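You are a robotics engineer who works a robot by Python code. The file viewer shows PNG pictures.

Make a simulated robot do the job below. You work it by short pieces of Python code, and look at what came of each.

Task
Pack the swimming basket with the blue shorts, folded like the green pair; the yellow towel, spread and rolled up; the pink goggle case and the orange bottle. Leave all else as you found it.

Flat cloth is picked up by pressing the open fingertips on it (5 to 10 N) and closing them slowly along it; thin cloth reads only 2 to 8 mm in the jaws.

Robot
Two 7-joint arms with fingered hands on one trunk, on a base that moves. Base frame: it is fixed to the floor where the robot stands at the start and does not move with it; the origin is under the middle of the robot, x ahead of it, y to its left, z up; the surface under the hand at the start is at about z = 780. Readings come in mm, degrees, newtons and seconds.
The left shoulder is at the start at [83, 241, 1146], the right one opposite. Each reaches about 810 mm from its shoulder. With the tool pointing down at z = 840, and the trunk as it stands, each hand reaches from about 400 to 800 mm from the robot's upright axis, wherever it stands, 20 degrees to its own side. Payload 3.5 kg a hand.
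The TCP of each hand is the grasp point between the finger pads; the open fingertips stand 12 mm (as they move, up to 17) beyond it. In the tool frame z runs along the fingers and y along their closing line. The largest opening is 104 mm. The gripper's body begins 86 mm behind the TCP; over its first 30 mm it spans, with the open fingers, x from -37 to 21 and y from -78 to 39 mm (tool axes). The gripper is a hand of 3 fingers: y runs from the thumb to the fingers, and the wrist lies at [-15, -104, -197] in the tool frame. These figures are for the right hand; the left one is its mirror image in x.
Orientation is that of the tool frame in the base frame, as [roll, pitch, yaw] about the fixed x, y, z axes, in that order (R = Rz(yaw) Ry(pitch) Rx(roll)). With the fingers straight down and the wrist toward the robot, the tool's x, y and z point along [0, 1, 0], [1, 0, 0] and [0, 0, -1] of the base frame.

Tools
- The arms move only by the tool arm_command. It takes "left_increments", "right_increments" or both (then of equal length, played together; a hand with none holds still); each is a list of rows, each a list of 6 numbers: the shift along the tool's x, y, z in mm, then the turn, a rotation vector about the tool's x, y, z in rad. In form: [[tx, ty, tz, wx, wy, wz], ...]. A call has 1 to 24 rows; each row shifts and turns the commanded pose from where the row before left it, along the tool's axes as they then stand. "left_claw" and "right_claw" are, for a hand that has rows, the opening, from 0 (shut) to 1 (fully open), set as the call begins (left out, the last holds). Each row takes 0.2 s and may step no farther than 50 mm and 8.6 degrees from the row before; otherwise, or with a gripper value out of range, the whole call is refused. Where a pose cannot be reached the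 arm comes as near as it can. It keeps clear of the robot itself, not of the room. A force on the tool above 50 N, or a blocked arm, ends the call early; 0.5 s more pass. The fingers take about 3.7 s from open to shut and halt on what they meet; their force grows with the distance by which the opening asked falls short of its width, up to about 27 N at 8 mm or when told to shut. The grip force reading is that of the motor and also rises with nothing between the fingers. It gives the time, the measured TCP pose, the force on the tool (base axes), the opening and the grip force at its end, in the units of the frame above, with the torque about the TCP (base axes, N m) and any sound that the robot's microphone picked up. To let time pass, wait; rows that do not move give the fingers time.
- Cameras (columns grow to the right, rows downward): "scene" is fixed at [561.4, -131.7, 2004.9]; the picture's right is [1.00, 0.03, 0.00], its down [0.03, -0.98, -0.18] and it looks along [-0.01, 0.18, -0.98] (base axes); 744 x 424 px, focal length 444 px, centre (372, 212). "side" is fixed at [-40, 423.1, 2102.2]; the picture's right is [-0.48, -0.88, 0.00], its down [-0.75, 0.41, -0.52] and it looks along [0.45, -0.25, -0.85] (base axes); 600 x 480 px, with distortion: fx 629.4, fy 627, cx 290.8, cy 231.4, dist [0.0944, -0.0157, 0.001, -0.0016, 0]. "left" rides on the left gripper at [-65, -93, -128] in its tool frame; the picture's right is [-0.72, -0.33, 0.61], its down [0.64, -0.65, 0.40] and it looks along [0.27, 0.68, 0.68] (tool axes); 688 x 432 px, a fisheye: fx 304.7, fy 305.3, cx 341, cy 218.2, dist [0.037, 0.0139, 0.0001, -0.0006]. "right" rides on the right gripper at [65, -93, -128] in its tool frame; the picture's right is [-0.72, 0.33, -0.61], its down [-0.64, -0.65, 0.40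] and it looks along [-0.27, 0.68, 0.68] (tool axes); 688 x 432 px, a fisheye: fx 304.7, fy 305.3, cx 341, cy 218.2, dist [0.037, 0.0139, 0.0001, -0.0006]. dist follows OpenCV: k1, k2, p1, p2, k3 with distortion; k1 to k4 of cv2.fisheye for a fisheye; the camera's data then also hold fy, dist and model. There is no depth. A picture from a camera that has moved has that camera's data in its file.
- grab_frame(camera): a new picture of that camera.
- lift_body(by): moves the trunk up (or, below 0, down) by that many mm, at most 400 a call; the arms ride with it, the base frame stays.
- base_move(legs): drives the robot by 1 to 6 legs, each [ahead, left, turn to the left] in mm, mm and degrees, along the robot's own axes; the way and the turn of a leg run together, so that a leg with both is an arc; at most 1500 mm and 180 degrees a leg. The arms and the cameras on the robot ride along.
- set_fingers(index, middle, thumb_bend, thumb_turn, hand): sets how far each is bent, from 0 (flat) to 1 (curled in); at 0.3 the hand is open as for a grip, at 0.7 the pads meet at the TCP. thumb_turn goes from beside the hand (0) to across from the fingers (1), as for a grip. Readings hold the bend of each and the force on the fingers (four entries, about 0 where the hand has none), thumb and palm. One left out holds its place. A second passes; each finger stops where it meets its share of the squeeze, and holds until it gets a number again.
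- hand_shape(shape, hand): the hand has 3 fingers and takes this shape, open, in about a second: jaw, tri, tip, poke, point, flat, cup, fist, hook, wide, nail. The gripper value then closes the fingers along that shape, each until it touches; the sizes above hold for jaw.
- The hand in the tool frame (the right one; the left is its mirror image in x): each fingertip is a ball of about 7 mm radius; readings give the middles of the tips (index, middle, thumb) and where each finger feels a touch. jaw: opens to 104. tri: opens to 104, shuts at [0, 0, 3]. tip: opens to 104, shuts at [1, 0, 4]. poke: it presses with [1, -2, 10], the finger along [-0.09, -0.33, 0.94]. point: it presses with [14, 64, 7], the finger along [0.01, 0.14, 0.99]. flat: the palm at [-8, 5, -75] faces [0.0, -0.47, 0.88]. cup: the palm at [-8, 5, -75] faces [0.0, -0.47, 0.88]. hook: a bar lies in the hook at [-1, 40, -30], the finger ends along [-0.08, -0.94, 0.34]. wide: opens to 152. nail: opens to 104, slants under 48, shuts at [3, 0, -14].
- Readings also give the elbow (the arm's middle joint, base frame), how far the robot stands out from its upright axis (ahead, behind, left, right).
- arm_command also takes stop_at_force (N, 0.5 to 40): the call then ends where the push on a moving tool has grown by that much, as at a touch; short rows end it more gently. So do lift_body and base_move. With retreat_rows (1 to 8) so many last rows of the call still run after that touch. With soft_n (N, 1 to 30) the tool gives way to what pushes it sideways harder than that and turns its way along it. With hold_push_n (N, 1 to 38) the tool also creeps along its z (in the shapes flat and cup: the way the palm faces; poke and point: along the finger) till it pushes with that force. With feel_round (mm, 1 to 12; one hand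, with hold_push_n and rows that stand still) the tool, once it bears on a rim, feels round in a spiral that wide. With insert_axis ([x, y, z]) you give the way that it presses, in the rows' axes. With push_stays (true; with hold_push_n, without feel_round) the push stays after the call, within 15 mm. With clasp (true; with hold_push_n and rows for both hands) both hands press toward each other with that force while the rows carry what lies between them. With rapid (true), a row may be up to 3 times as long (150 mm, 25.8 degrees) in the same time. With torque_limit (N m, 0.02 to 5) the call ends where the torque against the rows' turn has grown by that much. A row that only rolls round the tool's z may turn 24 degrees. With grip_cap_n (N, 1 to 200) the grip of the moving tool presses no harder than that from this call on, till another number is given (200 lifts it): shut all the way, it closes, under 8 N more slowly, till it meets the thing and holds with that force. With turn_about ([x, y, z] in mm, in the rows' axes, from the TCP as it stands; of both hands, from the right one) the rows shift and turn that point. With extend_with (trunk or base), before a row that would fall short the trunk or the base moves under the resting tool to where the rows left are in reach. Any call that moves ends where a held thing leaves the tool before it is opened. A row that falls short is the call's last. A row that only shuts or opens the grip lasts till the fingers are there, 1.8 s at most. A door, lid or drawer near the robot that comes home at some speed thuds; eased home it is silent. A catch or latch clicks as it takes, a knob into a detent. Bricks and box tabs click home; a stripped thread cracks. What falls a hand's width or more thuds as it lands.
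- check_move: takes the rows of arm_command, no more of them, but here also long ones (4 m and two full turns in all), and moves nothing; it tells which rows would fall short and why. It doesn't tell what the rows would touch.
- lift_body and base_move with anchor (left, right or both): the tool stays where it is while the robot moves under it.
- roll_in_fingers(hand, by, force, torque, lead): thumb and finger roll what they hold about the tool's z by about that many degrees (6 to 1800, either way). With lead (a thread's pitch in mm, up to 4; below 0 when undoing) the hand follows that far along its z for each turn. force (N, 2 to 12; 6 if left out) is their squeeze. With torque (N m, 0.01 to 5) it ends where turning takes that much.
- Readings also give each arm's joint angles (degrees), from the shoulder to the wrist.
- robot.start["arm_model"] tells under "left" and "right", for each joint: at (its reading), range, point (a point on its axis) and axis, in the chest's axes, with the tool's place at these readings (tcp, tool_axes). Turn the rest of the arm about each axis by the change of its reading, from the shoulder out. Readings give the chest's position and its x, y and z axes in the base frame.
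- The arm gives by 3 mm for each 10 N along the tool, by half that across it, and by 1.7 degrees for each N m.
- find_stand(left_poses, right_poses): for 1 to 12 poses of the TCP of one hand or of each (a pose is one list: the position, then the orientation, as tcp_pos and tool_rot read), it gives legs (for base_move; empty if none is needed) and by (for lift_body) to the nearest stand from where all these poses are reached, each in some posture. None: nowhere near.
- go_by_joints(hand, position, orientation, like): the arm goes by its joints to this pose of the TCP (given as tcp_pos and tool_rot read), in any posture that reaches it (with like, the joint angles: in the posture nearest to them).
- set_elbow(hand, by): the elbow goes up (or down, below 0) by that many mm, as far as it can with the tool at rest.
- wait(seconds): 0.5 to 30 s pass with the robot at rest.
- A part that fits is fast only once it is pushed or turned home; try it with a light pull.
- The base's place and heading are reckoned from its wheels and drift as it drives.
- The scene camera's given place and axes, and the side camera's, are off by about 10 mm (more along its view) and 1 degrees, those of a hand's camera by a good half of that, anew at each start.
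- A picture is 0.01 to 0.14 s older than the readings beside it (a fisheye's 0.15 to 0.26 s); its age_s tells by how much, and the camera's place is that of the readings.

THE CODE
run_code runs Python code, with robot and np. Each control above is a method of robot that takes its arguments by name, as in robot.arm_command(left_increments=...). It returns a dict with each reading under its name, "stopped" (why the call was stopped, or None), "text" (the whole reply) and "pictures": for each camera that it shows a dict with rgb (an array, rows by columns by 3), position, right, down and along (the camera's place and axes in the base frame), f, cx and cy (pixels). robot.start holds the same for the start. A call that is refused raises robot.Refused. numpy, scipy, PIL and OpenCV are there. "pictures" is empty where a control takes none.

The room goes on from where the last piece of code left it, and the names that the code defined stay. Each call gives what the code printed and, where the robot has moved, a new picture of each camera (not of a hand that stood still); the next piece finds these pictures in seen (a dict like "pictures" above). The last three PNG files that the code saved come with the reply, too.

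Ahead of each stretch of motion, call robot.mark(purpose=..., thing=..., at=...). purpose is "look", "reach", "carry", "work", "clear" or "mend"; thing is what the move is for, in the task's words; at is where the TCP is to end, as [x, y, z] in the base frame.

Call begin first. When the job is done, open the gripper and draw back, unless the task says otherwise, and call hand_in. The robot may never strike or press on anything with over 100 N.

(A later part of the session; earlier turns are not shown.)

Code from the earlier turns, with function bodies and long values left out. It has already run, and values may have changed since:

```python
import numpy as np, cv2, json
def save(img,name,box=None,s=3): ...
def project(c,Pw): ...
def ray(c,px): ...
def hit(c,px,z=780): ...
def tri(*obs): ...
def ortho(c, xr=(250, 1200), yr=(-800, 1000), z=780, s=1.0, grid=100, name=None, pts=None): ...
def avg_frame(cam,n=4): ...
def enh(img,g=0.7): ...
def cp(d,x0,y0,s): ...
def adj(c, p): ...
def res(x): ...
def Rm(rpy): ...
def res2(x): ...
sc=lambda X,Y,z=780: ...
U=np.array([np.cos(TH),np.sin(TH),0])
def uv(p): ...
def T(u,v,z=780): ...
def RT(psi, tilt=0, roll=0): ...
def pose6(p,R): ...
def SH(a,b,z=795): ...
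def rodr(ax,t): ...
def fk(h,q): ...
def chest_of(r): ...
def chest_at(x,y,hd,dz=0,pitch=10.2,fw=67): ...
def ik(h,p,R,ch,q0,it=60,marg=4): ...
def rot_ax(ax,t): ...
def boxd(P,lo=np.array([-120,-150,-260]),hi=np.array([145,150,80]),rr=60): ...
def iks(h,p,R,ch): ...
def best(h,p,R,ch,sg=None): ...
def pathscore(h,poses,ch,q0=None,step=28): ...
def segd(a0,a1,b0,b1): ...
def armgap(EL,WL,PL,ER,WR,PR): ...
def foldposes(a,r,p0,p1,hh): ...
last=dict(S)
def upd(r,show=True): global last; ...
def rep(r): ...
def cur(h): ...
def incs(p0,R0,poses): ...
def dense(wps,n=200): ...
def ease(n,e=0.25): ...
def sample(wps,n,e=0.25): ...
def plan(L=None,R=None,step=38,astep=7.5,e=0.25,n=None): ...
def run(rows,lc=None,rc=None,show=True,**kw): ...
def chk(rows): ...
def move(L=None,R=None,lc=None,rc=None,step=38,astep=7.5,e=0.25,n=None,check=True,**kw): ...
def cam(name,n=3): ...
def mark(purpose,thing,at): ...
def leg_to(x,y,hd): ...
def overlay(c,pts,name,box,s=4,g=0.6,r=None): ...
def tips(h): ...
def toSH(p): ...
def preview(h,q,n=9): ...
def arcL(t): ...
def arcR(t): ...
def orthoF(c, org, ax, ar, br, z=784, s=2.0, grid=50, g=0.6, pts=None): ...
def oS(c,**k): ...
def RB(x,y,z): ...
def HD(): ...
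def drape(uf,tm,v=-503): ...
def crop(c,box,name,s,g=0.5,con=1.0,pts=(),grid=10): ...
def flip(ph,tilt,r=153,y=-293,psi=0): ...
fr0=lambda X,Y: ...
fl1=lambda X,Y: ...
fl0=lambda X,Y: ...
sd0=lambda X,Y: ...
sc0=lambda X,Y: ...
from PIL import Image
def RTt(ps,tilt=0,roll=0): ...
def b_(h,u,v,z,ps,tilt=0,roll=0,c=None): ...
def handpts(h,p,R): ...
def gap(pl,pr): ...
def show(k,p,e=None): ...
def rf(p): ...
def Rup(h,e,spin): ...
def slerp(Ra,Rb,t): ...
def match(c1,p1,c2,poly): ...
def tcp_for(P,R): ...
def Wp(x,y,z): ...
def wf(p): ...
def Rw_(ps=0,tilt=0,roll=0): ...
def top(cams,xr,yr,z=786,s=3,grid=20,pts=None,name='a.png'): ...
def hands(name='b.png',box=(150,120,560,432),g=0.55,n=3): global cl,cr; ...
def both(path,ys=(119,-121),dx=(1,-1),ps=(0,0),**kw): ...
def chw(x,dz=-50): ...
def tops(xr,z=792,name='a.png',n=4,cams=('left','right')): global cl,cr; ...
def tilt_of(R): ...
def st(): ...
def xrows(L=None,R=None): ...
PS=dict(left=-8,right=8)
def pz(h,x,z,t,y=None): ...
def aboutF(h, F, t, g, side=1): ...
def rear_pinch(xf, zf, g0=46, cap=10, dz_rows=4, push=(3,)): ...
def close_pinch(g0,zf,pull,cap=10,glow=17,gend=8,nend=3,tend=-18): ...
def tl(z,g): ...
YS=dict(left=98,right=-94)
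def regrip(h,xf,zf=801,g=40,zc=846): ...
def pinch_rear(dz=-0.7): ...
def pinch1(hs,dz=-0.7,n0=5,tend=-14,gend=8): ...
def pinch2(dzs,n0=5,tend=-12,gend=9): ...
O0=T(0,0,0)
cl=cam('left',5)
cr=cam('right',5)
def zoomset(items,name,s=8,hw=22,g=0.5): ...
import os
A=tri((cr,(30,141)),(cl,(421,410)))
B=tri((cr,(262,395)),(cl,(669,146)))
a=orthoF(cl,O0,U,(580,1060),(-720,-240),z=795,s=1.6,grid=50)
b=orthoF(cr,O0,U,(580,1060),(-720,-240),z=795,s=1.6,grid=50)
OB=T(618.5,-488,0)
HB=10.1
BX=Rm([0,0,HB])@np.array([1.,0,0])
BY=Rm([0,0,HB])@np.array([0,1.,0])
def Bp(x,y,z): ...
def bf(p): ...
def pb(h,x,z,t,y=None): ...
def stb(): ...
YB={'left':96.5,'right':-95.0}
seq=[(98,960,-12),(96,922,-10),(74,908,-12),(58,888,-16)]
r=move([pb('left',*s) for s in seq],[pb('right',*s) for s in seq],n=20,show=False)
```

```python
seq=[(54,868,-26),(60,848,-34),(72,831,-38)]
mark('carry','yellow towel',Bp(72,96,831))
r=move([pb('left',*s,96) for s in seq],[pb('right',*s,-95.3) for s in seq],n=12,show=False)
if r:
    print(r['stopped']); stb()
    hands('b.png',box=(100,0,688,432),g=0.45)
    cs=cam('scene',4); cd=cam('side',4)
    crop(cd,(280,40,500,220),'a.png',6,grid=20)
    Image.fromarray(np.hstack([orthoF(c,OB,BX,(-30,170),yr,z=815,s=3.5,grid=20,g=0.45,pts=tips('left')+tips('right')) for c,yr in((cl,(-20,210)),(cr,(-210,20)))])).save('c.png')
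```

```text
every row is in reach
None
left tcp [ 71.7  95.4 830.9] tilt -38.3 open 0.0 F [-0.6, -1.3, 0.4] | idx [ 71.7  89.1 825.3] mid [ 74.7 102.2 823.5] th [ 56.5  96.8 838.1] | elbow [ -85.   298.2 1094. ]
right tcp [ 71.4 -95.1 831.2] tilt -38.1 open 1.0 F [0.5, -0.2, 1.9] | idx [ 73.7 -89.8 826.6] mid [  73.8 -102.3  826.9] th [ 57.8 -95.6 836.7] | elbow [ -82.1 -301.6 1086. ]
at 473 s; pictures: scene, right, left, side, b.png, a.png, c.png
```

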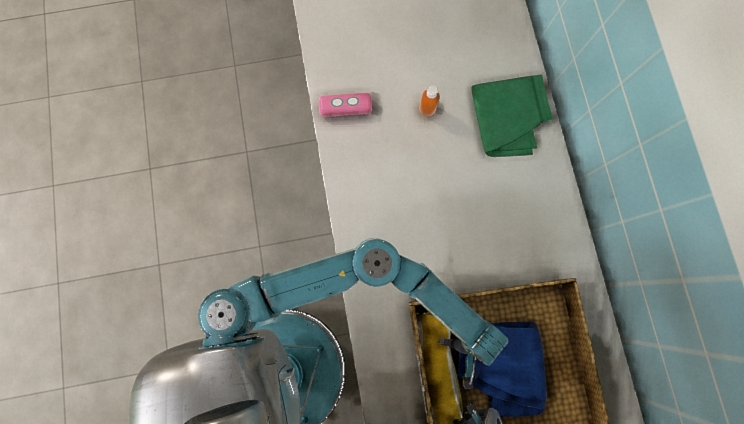

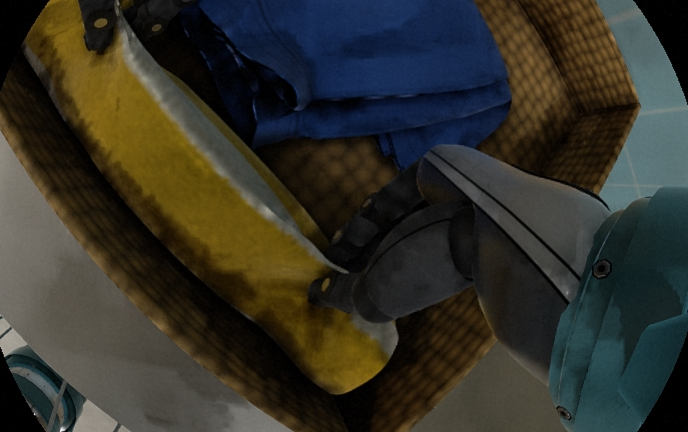

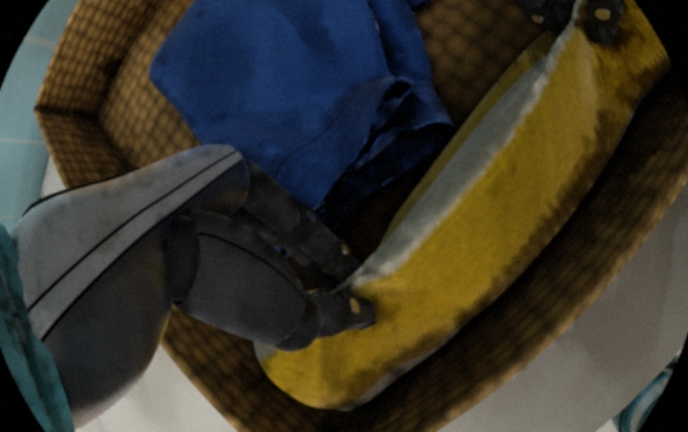

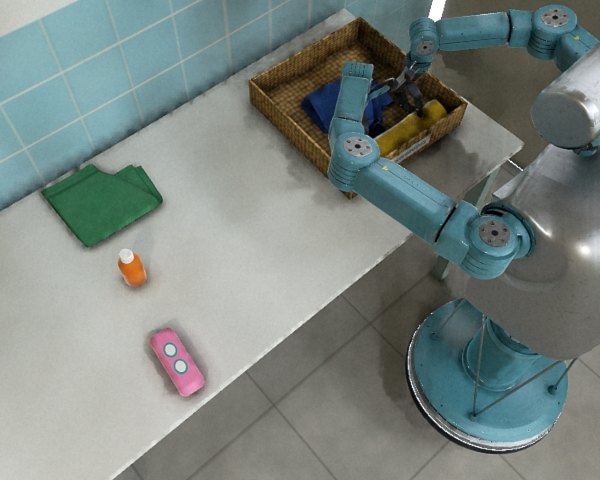

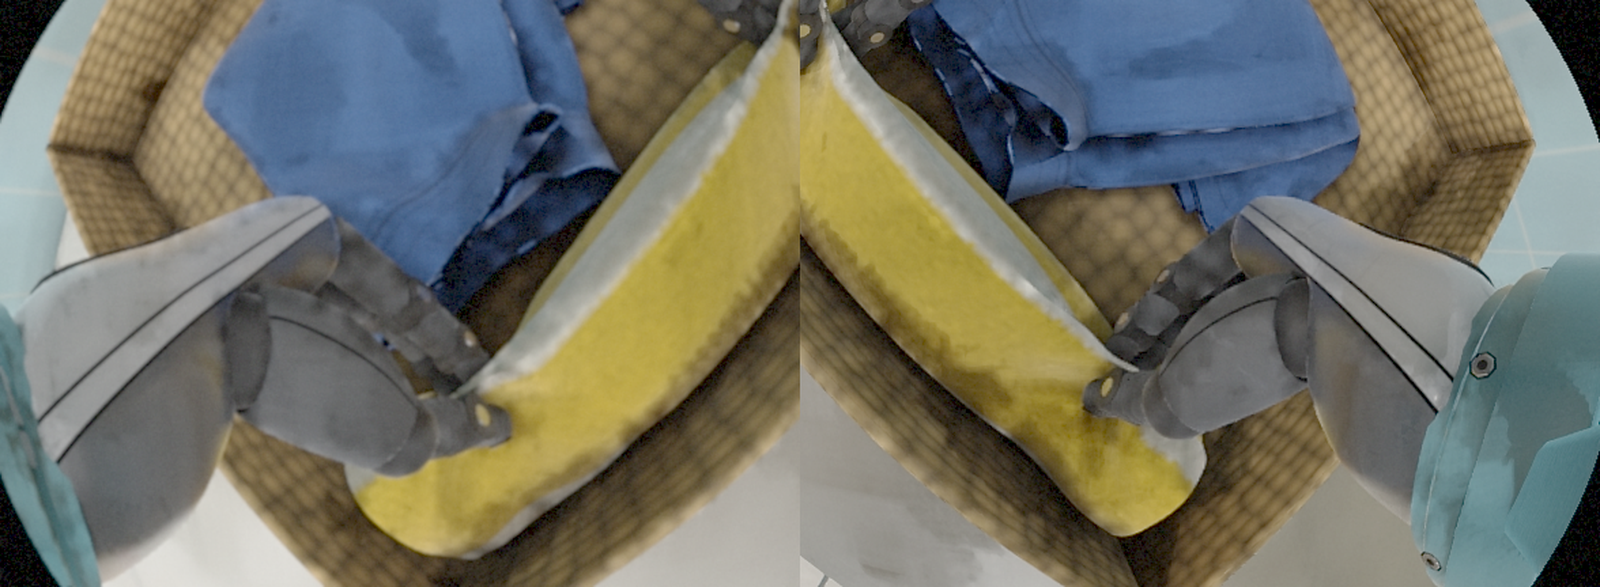

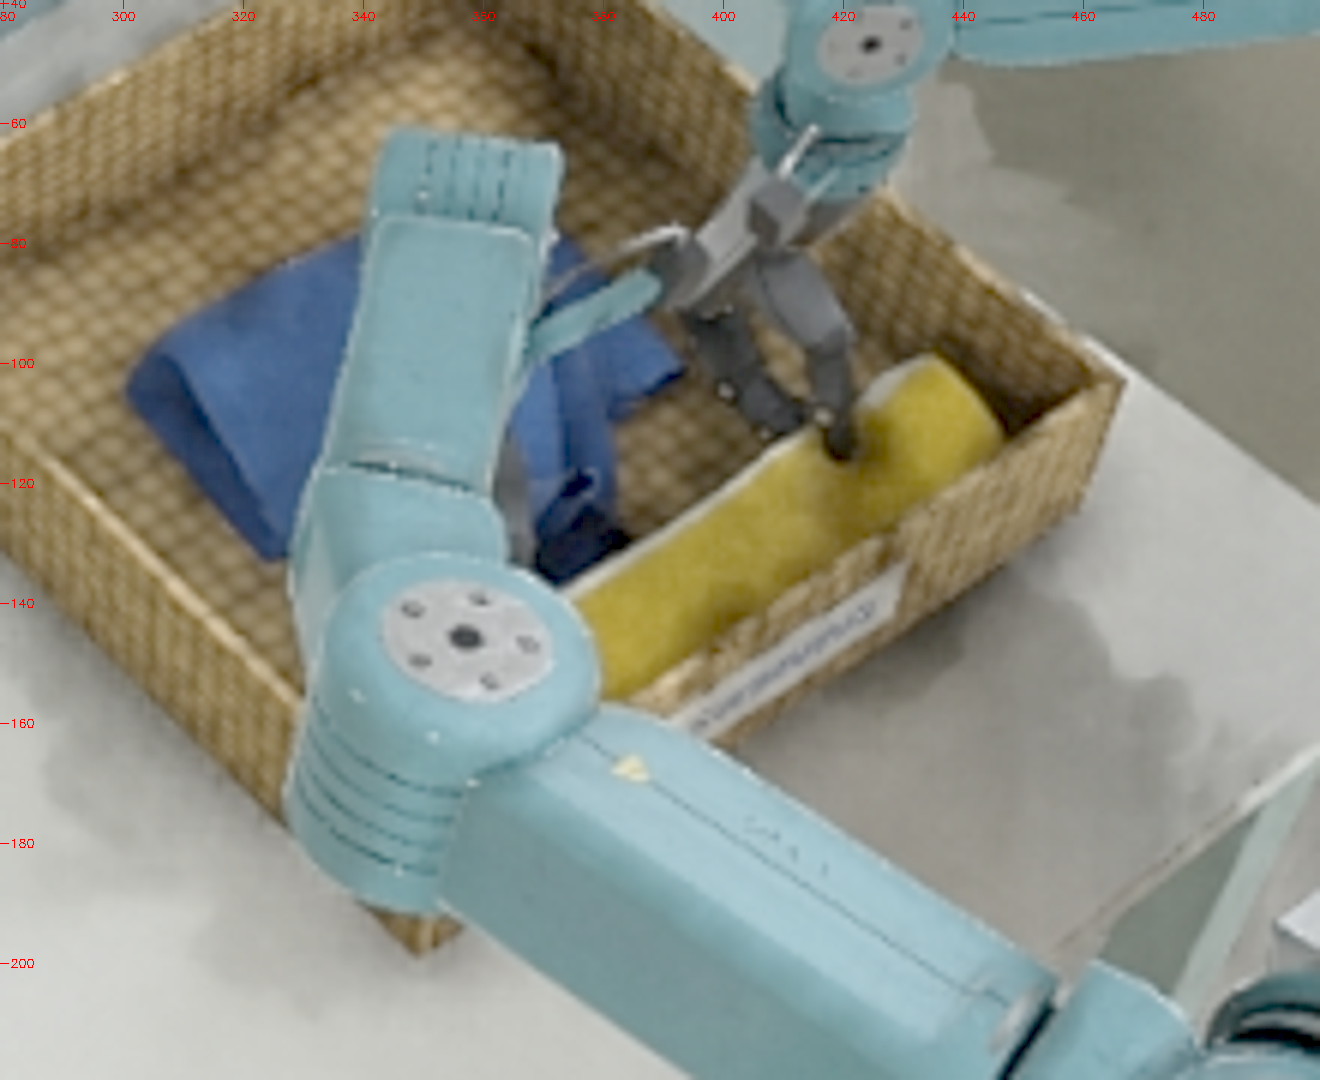

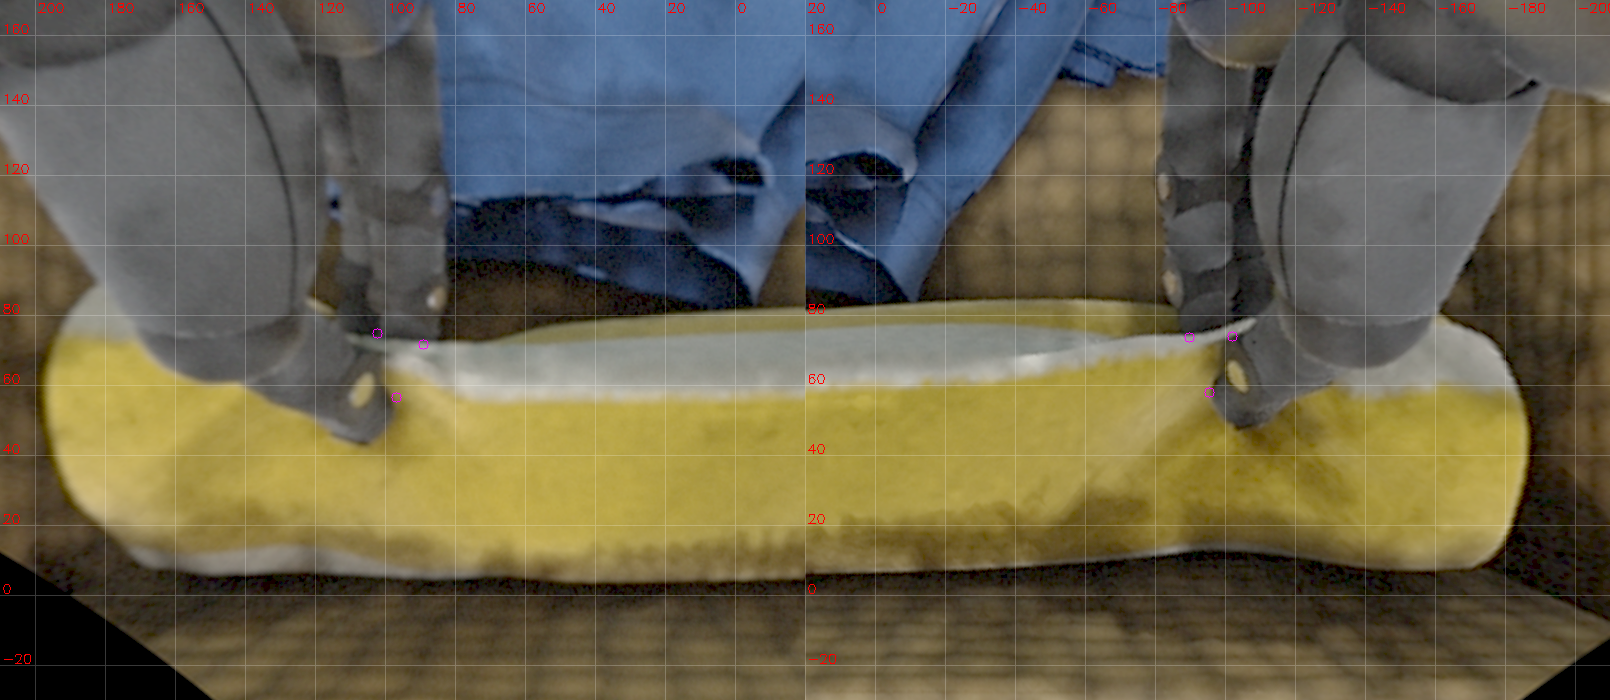

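```python
mark('carry','yellow towel',Bp(62,96,831))
r=move([pb('left',62,831,-36,95.6)],[pb('right',62,831,-36,-95.2)],n=3,show=False); print(r['stopped'])
mark('clear','yellow towel',Bp(110,96,940))
rows=xrows([pb('left',62+0.8*i,831+1.0*i,-36+1.5*i,95.6) for i in range(1,7)],[pb('right',62+0.8*i,831+1.0*i,-36+1.5*i,-95.2) for i in range(1,7)])
r=run(rows,36/104,36/104,show=False); print(r['stopped'],last['left_opening'],last['right_opening'])
r=move([pb('left',76,868,-24),pb('left',90,950,-14)],[pb('right',76,868,-24),pb('right',90,950,-14)],n=9,show=False)
if r:
    print(r['stopped']); stb()
    hands('b.png',box=(100,0,688,432),g=0.45)
    cs=cam('scene',4); cd=cam('side',4)
    crop(cd,(280,40,500,220),'a.png',6,grid=20)
    Image.fromarray(np.vstack([orthoF(c,OB,BX,(-30,150),(-210,210),z=820,s=3,grid=20,g=0.45) for c in(cl,cr)])).save('c.png')
```

```text
every row is in reach
None
None 29.8 31.6
every row is in reach
None
left tcp [ 90.3  96.6 950.4] tilt -14.0 open 36.7 F [-0.9, -1.2, -0.7] | idx [112.2  87.2 940.7] mid [115.  104.1 940.2] th [ 64.9 100.4 953.5] | elbow [-111.3  355.7 1167. ]
right tcp [ 89.6 -95.  950.4] tilt -13.7 open 35.4 F [0.1, -0.1, 0.7] | idx [111.4 -85.9 941. ] mid [ 114.5 -103.   940.1] th [ 64.3 -98.4 954.2] | elbow [-104.5 -358.6 1155. ]
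at 479 s; pictures: scene, right, left, side, b.png, a.png, c.png
```

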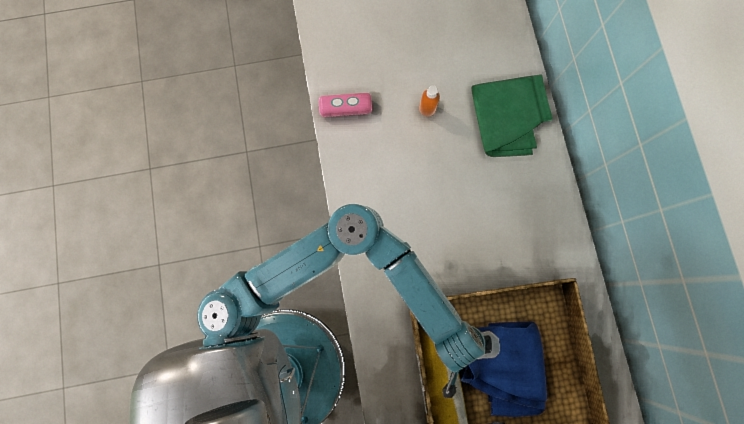

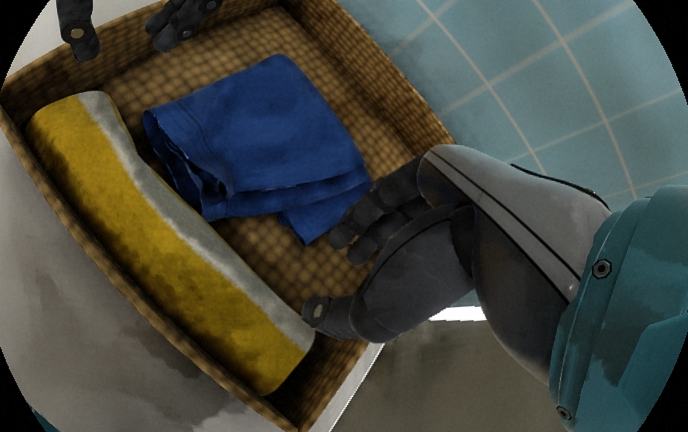

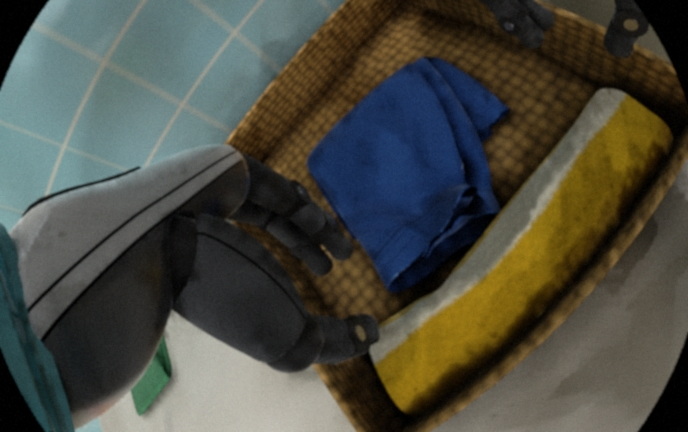

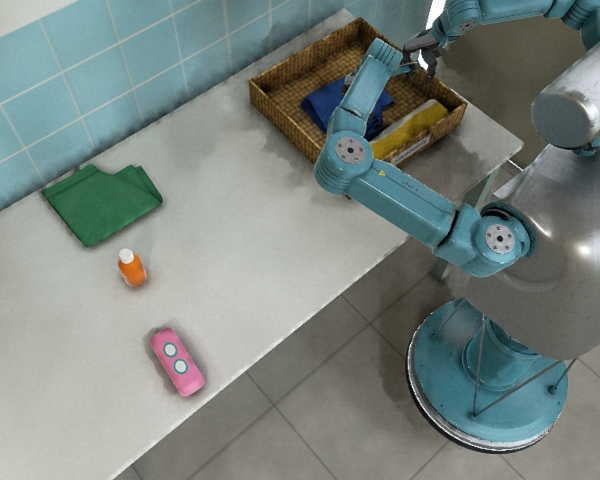

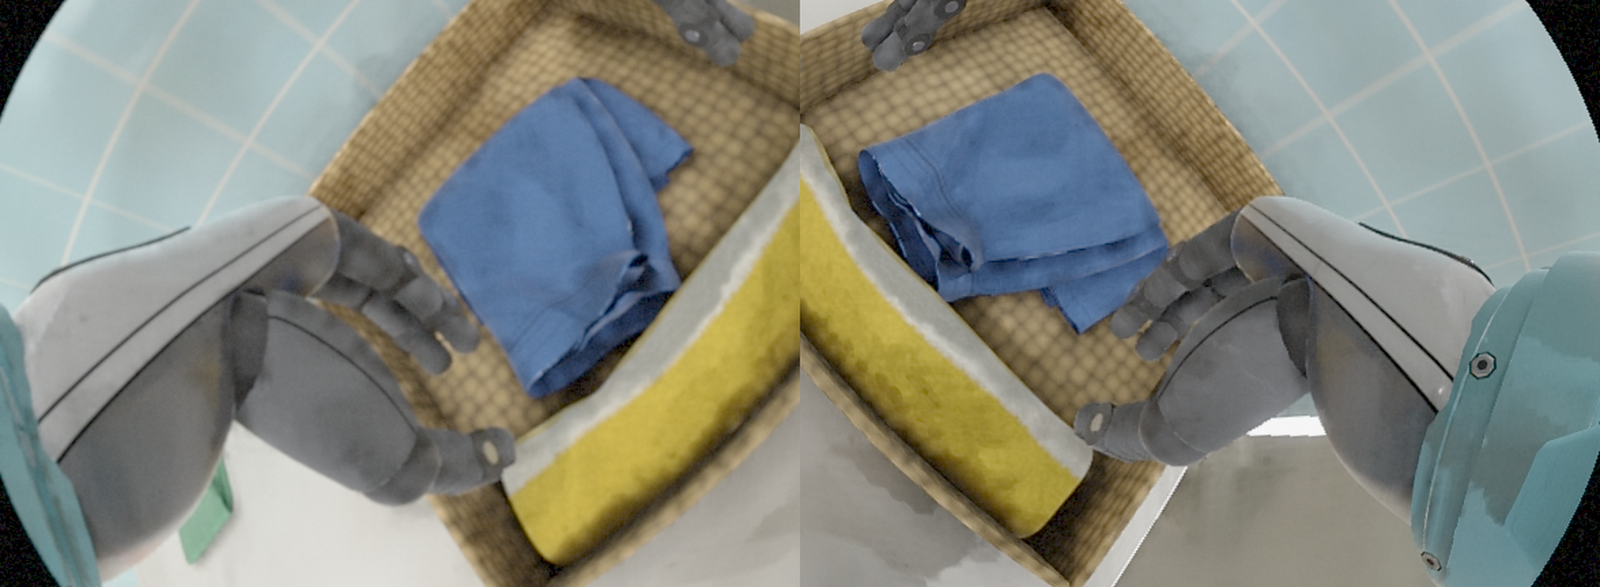

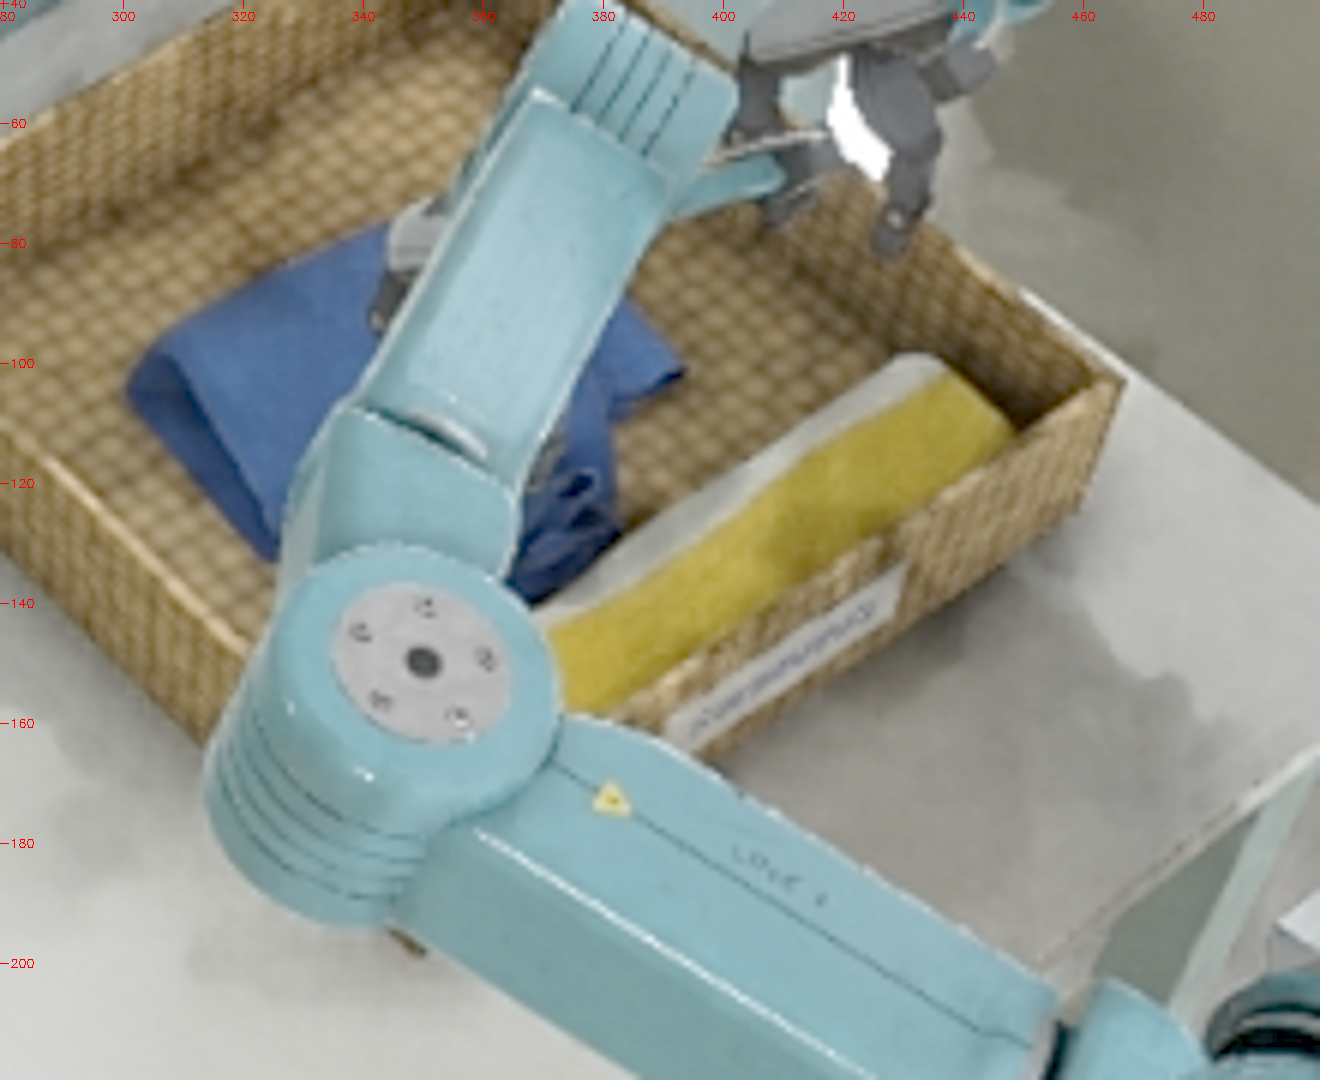

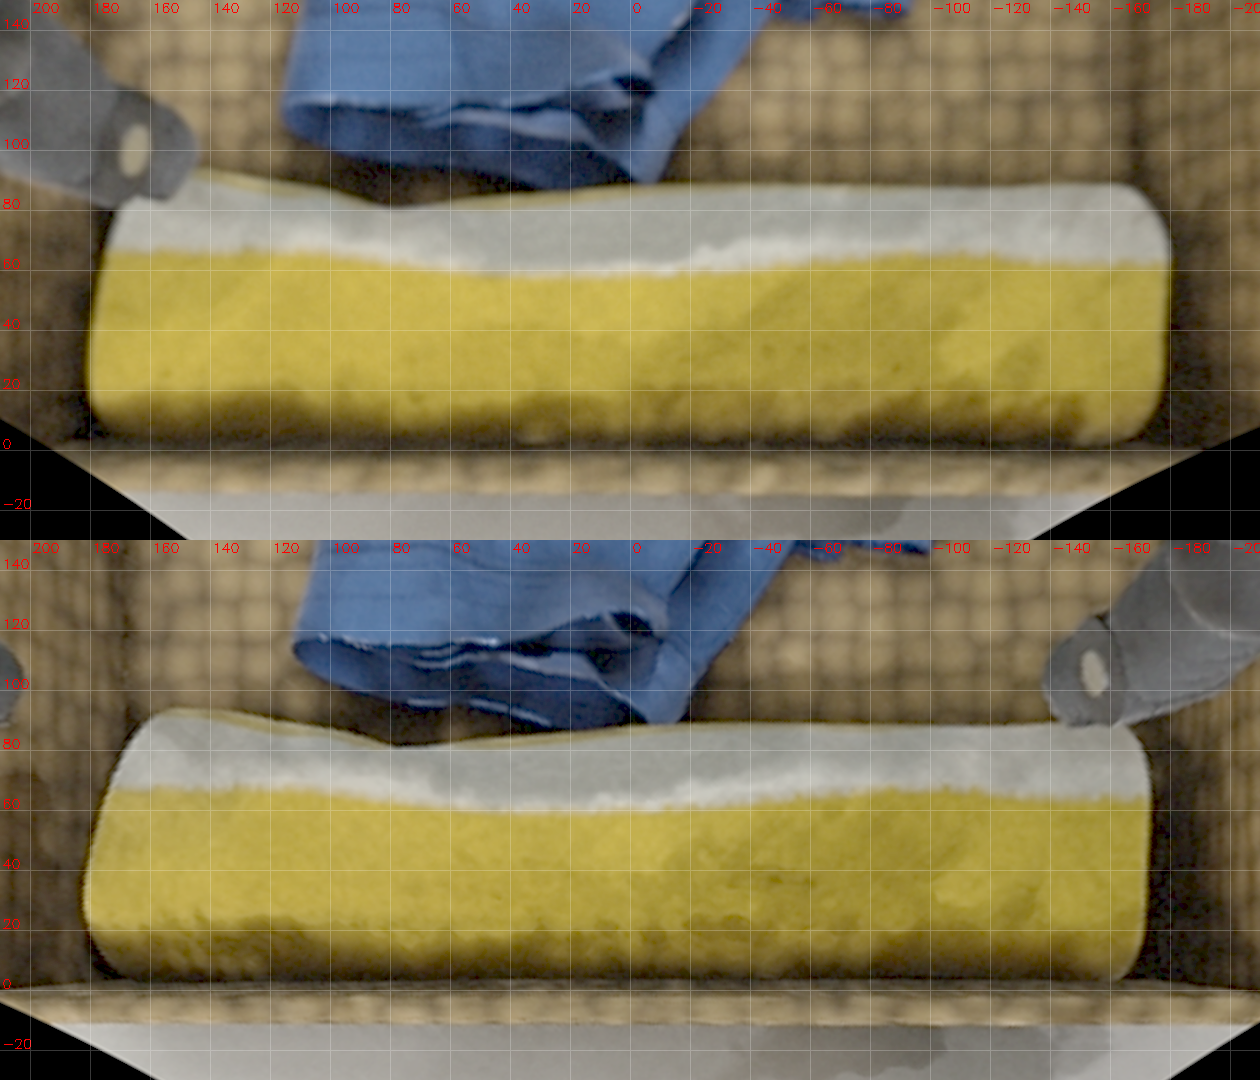

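```python
import cv2
from scipy import ndimage as ni
cl=cam('left',12); cr=cam('right',12)
print(bf(cl['position']),bf(cr['position']))
def og(c,z,xr=(-10,330),yr=(-195,195),s=1.5):
    im=orthoF(c,OB,BX,xr,yr,z=z,s=s,grid=100000,g=0.6).astype(np.float32)
    g=im.mean(2); return ni.gaussian_filter(g,1.5)-ni.gaussian_filter(g,7),im
zs=np.arange(780,865,2.0); sc=[]
for z in zs:
    a,_=og(cl,z); b,_=og(cr,z)
    f=lambda m:ni.gaussian_filter(m,(5,14))
    sc.append(f(a*b)/np.sqrt(f(a*a)*f(b*b)+1e-6))
sc=np.array(sc); Hh=zs[sc.argmax(0)]; q=sc.max(0)
for y in (140,100,60,20,-20,-60,-100,-140):
    j=int((195-y)*1.5)
    print(y,[(x,int(Hh[int((330-x)*1.5),j]),round(float(q[int((330-x)*1.5),j]),1)) for x in (15,30,45,60,75,120,180,250)])
```

```text
[  28.8   40.8 1089.2] [  20.3  -38.  1104. ]
140 [(15, 864, 0.3), (30, 828, 0.8), (45, 830, 0.4), (60, 828, 0.9), (75, 820, 0.8), (120, 780, 0.7), (180, 780, 0.9), (250, 848, 0.5)]
100 [(15, 798, 0.6), (30, 830, 0.8), (45, 830, 0.7), (60, 834, 0.9), (75, 780, 0.9), (120, 790, 0.8), (180, 798, 0.8), (250, 786, 0.6)]
60 [(15, 852, 0.8), (30, 830, 0.6), (45, 864, 0.6), (60, 810, 0.8), (75, 826, 0.9), (120, 832, 0.7), (180, 804, 0.4), (250, 794, 0.5)]
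20 [(15, 846, 0.6), (30, 828, 0.7), (45, 864, 0.8), (60, 854, 0.9), (75, 826, 1.0), (120, 800, 0.8), (180, 826, 0.8), (250, 806, 0.7)]
-20 [(15, 830, 0.7), (30, 858, 0.6), (45, 864, 0.4), (60, 844, 0.9), (75, 844, 0.9), (120, 824, 0.5), (180, 800, 0.8), (250, 832, 0.6)]
-60 [(15, 864, 0.6), (30, 838, 0.5), (45, 836, 0.4), (60, 864, 0.9), (75, 852, 0.9), (120, 786, 0.9), (180, 802, 0.7), (250, 808, 0.9)]
-100 [(15, 816, 0.5), (30, 830, 0.8), (45, 824, 0.6), (60, 834, 0.8), (75, 858, 0.9), (120, 784, 0.9), (180, 796, 0.7), (250, 800, 0.9)]
-140 [(15, 830, 0.7), (30, 822, 0.7), (45, 836, 0.8), (60, 838, 0.9), (75, 802, 0.8), (120, 786, 0.8), (180, 786, 0.9), (250, 834, 0.4)]
at 479 s; pictures: none, as the robot has not moved
```

```python
cs=cam('scene',8); cd=cam('side',8)
crop(cd,(100,235,220,405),'a.png',6,grid=10)
crop(cs,(305,70,455,135),'b.png',9,grid=10)
print(last['chest position'],last['robot x, y, heading'])
for bu,bv in [(100,215),(137,215),(137,150),(100,280),(137,280)]:
    b=T(bu,bv,0); c=chest_at(b[0],b[1],10.5,dz=-48.5,pitch=13.07,fw=82.6)
    out=[]
    for z in (805,950):
        m,q,E,W=best('right',np.array([476,403,z]),RT(96.6,0),c,-1); out.append((round(m),None if E is None else round(E[2])))
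    for ps in (-8,-25):
      for z in (855,965):
        m,q,E,W=best('left',np.array([710.5,406,z]),RT(10.5+ps,0),c,-1); out.append((round(m),None if E is None else round(E[2])))
    print(bu,bv,out)
for ps in (-8,-25):
    print(ps,gap((np.array([710.5,406,855]),RT(10.5+ps,0)),(np.array([476,403,805]),RT(96.6,0))),gap((np.array([710.5,406,965]),RT(10.5+ps,0)),(np.array([476,403,950]),RT(96.6,0))))
print(last['left_joint angles'],last['right_joint angles'])
```

```text
[315.3, -418.7, 1100.7] [233.6, -429.8, 10.5]
Traceback (most recent call last):
  File "code188", line 9, in <module>
    m,q,E,W=best('right',np.array([476,403,z]),RT(96.6,0),c,-1); out.append((round(m),None if E is None else round(E[2])))
            ~~~~^^^^^^^^^^^^^^^^^^^^^^^^^^^^^^^^^^^^^^^^^^^^^^^
  File "code9", line 35, in best
    r=iks(h,p,R,ch)
  File "code9", line 16, in iks
    q4=np.interp(-d,-_d,_q4); R4=rodr([0,-1,0],np.radians(q4)); W0=E0+R4@F0; n=W/d; n0=W0/np.linalg.norm(W0)
                                                                      ~~^~~
ValueError: matmul: Input operand 1 does not have enough dimensions (has 0, gufunc core with signature (n?,k),(k,m?)->(n?,m?) requires 1)
at 479 s; pictures: a.png, b.png
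```

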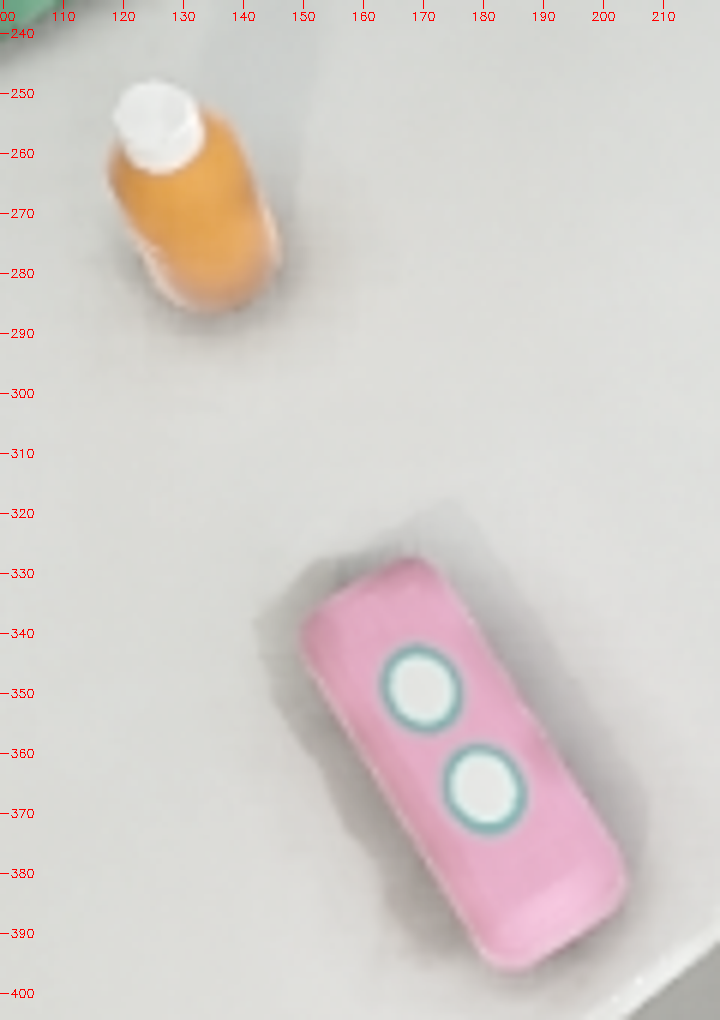

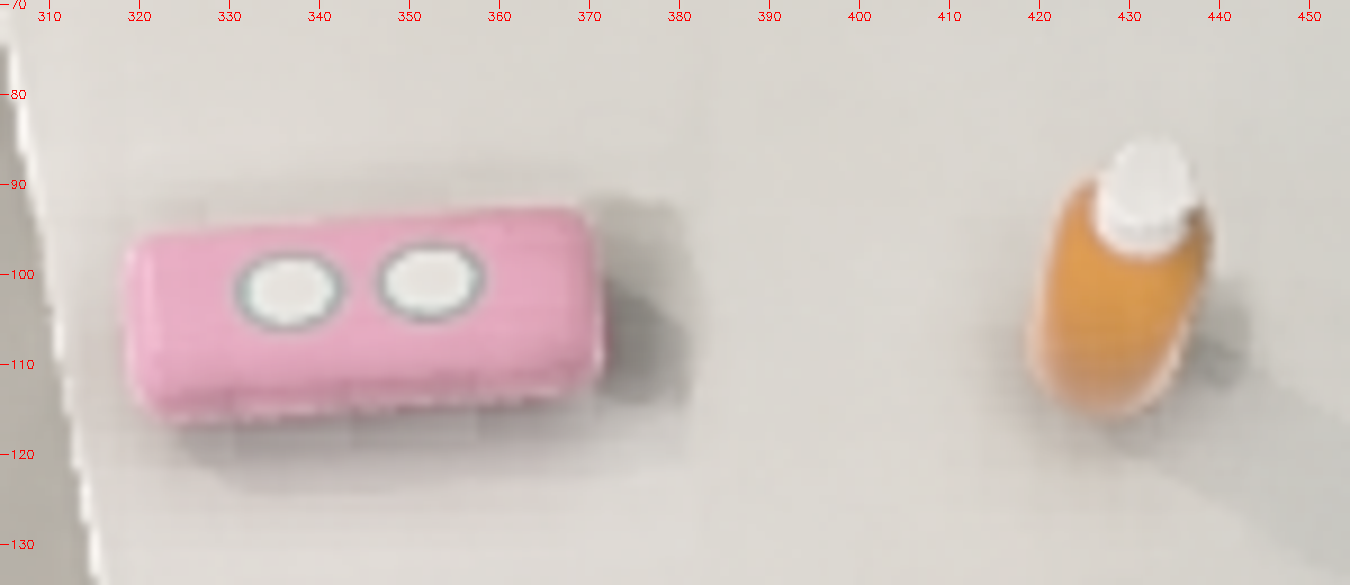

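```python
F0=np.array([-28.7,0,-278.4]); E0=np.array([28.7,0,-301.6])
for h in YS:
    Q,mg,Ew,Ww=iks(h,*cur(h),chest_of(last)); i=np.abs(Q-last[h+'_joint angles']).sum(1).argmin(); print(np.round(Q[i]),last[h+'_joint angles'],mg[i])
for bu,bv in [(100,215),(137,215),(137,150),(100,280),(137,280),(80,330)]:
    b=T(bu,bv,0); c=chest_at(b[0],b[1],10.5,dz=-48.5,pitch=13.07,fw=82.6)
    out=[]
    for ps in (96.6,-83.4):
      for z in (805,950):
        m,q,E,W=best('right',np.array([476,403,z]),RT(ps,0),c,-1); out.append((round(m),None if E is None else round(E[2])))
    for ps in (-8,-25):
      for z in (855,965):
        m,q,E,W=best('left',np.array([710.5,406,z]),RT(10.5+ps,0),c,-1); out.append((round(m),None if E is None else round(E[2])))
    print(bu,bv,out)
for ps in (-8,-25):
    print(ps,gap((np.array([710.5,406,855]),RT(10.5+ps,0)),(np.array([476,403,805]),RT(96.6,0))),gap((np.array([710.5,406,965]),RT(10.5+ps,0)),(np.array([476,403,950]),RT(96.6,0))))
c=chest_of(last)
for z in (812,950): print('place case',best('right',Bp(100,-110,z),RT(HB,0),c,-1)[:3])
for z in (862,970): print('place bottle',best('left',Bp(100,148,z),RT(HB-8,0),c,-1)[:3])
# sizes
for nm,a,b in [('lens near',(336.6,101.9),(180.2,366)),('lens far',(352.5,100.8),(169.7,349.3)),('cap top',(432.3,88.7),(124.8,253.3))]:
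    print(nm,tri((cs,a),(cd,b)))
```

```text
[ 120.   28. -100.   93.   86.  -74.   58.] [118.7, 28.1, -98.3, 92.6, 84.6, -75.4, 57.8] 40.87676052319662
[116.  28. -94.  93.  81. -79.  59.] [115.7, 28.1, -94.0, 93.3, 81.3, -78.8, 59.2] 36.33501459560297
100 215 [(37, 1027), (37, 1136), (-8, 1031), (-7, 1161), (39, 1065), (39, 1138), (38, 1011), (36, 1072)]
137 215 [(38, 1005), (37, 1193), (-6, 1035), (-5, 1178), (43, 1064), (43, 1156), (46, 1071), (46, 1133)]
137 150 [(26, 1005), (26, 1150), (-99, None), (-99, None), (52, 1081), (48, 1158), (56, 1057), (52, 1148)]
100 280 [(40, 1083), (38, 1193), (-1, 1140), (4, 1229), (27, 1053), (26, 1113), (26, 1010), (25, 1070)]
137 280 [(31, 1101), (29, 1235), (-2, 1055), (2, 1262), (32, 1063), (31, 1138), (35, 1070), (35, 1144)]
80 330 [(41, 1081), (38, 1188), (3, 1170), (9, 1251), (6, 1031), (5, 1095), (7, 1021), (6, 1083)]
-8 44.299749400601016 45.196537175705174
-25 41.84828031501165 49.169250388204404
place case (np.float64(39.76216761664304), array([ 102.3,   31.3, -105.4,  104.2,   46.8,  -68.3,   86.6]), array([ 669.4, -733.4, 1084.4]))
place case (np.float64(38.08702576487265), array([ 124.4,   31.5, -106.8,  105.9,   69. ,  -70.6,   80.3]), array([ 654. , -737.4, 1186.7]))
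place bottle (np.float64(35.60850097724607), array([ 83.2,  40.4, -71.8, 108.4,  46.5, -78.4,  56.8]), array([ 491.1,   35.9, 1020.5]))
place bottle (np.float64(36.85949018599278), array([113.1,  41.7, -89.2, 107.1,  67.7, -75.3,  60.4]), array([ 495.1,   41.1, 1139. ]))
lens near (array([453.4, 401. , 818.2]), [0.0, 0.0])
lens far (array([497.9, 406. , 817.7]), [0.0, 0.0])
cap top (array([710.2, 407.4, 902.4]), [0.7, 0.7])
at 479 s; pictures: none, as the robot has not moved
```

```python
Bo=np.array([710.4,407,0.]); Ca=np.array([475.6,403.5,0.]); CH=6.4
for c,pxs in ((cd,[(118,261),(137,254)]),(cs,[(423,91),(439,95)])):
    P=[hit(c,p,868) for p in pxs]; d=P[1]-P[0]; v=Bo-np.array(c['position']); print(np.round(P),np.linalg.norm(d),np.degrees(np.arctan2(d[1],d[0])),'view',np.degrees(np.arctan2(v[1],v[0])))
ims=[orthoF(c,Bo,np.array([1.,0,0]),(-60,60),(-60,60),z=z,s=3.3,grid=20,g=0.9) for z in (786,866) for c in (cs,cd)]
Image.fromarray(np.hstack(ims)).save('a.png')
```

```text
[[720. 426. 868.]
 [717. 384. 868.]] 42.71421280046606 -93.92287110398252 view -1.2522104285679934
[[690. 418. 868.]
 [734. 407. 868.]] 44.53620310206465 -13.201163335144582 view 74.49353504721313
at 479 s; pictures: a.png
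```

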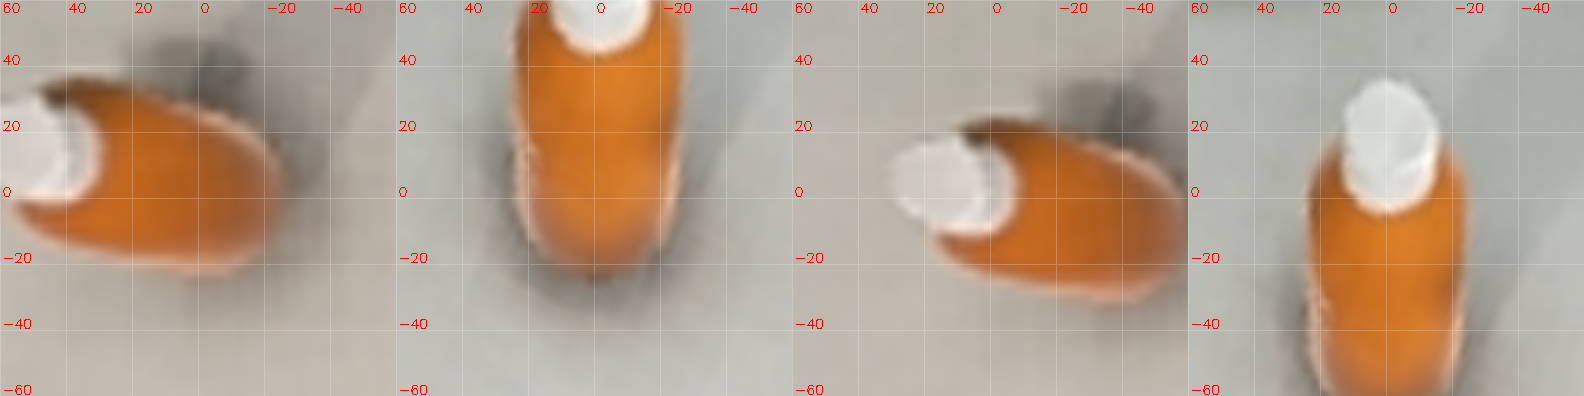

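```python
b1=T(137,190,0); x0,y0,h0=last['robot x, y, heading']; sh=np.r_[np.array([x0,y0])-b1[:2],0]
YL=-14
Lp=(Bo+sh+[0,0,975],RT(10.5+YL,0)); Rp=(Ca+sh+[0,0,935],RT(CH+90,0))
pr=cur('right')[0]
Rmid=(pr+(Rp[0]-pr)*0.45+np.array([-35,-25,15]),RT(10.5+45,-4))
ps,rows=plan([Lp],[Rmid,Rp])
print(len(rows['left']),min(gap(a,b) for a,b in zip(ps['left'],ps['right'])),[tuple(np.round(bf(p[0]))) for p in ps['right'][::3]])
mark('reach','orange bottle',Bo+[0,0,853])
if chk(rows):
    r=run(rows,80/104,86/104,show=False); print(r['stopped'],last['left_elbow'],last['right_elbow'])
    if not r['stopped']:
        leg=leg_to(b1[0],b1[1],10.5); print(leg)
        r=upd(robot.base_move(legs=[leg]),False); print(r['stopped'],last['robot x, y, heading'])
        for h in YS: print(h,cur(h)[0],last[h+'_opening'])
```

```text
14 13.038428403183815 [(np.float64(81.0), np.float64(-92.0), np.float64(952.0)), (np.float64(27.0), np.float64(-62.0), np.float64(957.0)), (np.float64(-24.0), np.float64(-14.0), np.float64(958.0)), (np.float64(-58.0), np.float64(49.0), np.float64(950.0)), (np.float64(-72.0), np.float64(110.0), np.float64(937.0))]
every row is in reach
None [542.0, -26.0, 1169.0] [678.0, -621.0, 1119.0]
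[-20.22973311565146, 659.2683365946745, 0.0]
None [92.3, 226.6, 10.2]
left [707.3 419.3 974.9] 78.9
right [473.  416.3 935. ] 86.9
at 486 s; pictures: scene, right, left, side
```

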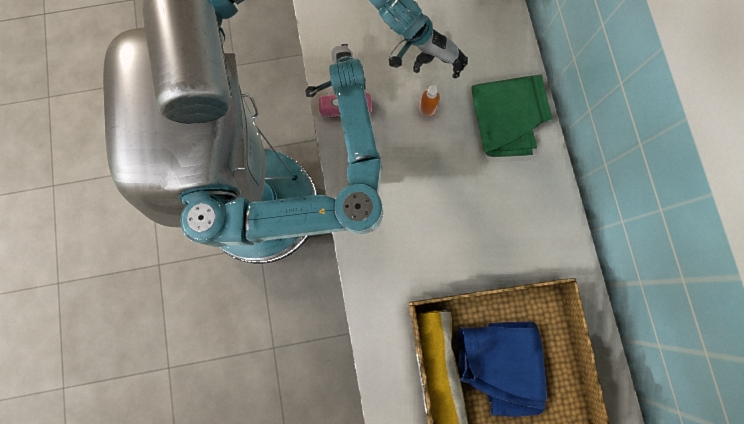

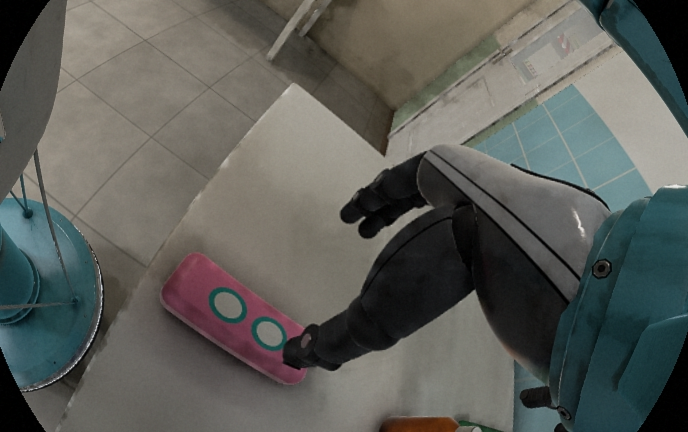

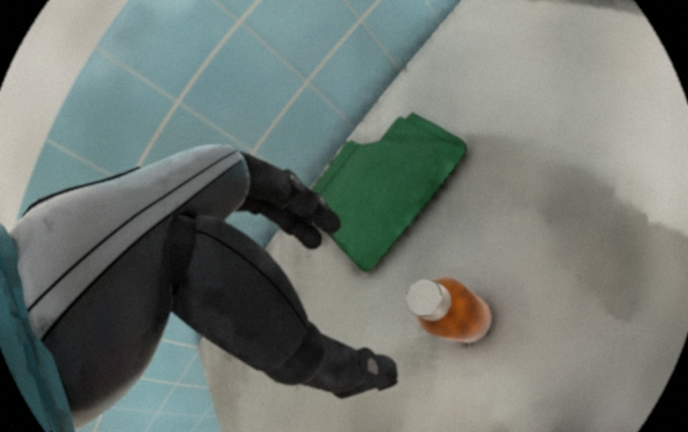

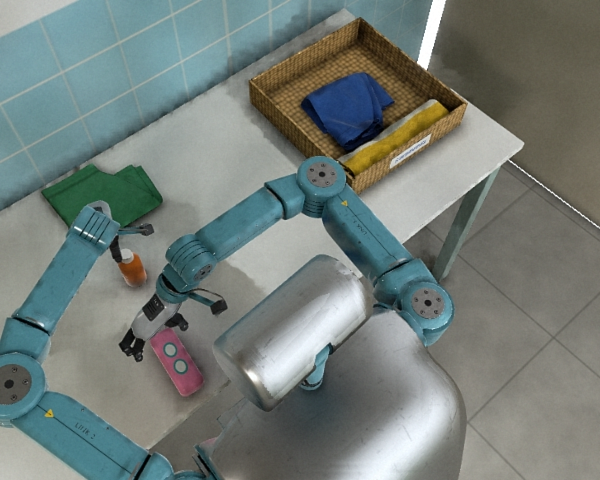

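```python
cl=cam('left',6); cr=cam('right',6); cs=cam('scene',8); cd=cam('side',8)
X1=np.array([1.,0,0]); CAX=Rm([0,0,CH])@X1
ims=[orthoF(cl,Bo,X1,(-60,60),(-60,60),z=z,s=4,grid=20,g=0.8) for z in (902,784)]
im2=orthoF(cr,Ca,CAX,(-100,100),(-60,60),z=818,s=2.4,grid=20,g=0.7)
im3=orthoF(cr,Ca,CAX,(-100,100),(-60,60),z=800,s=2.4,grid=20,g=0.7)
Image.fromarray(np.hstack([i[:480] for i in ims+[im2,im3]])).save('a.png')
crop(cd,(290,55,470,205),'b.png',8,grid=20)
Image.fromarray(np.hstack([orthoF(c,OB,BX,(-20,420),(-210,210),z=812,s=1.9,grid=40,g=0.55) for c in(cs,cd)])).save('c.png')
```

```text
at 486 s; pictures: a.png, b.png, c.png
```

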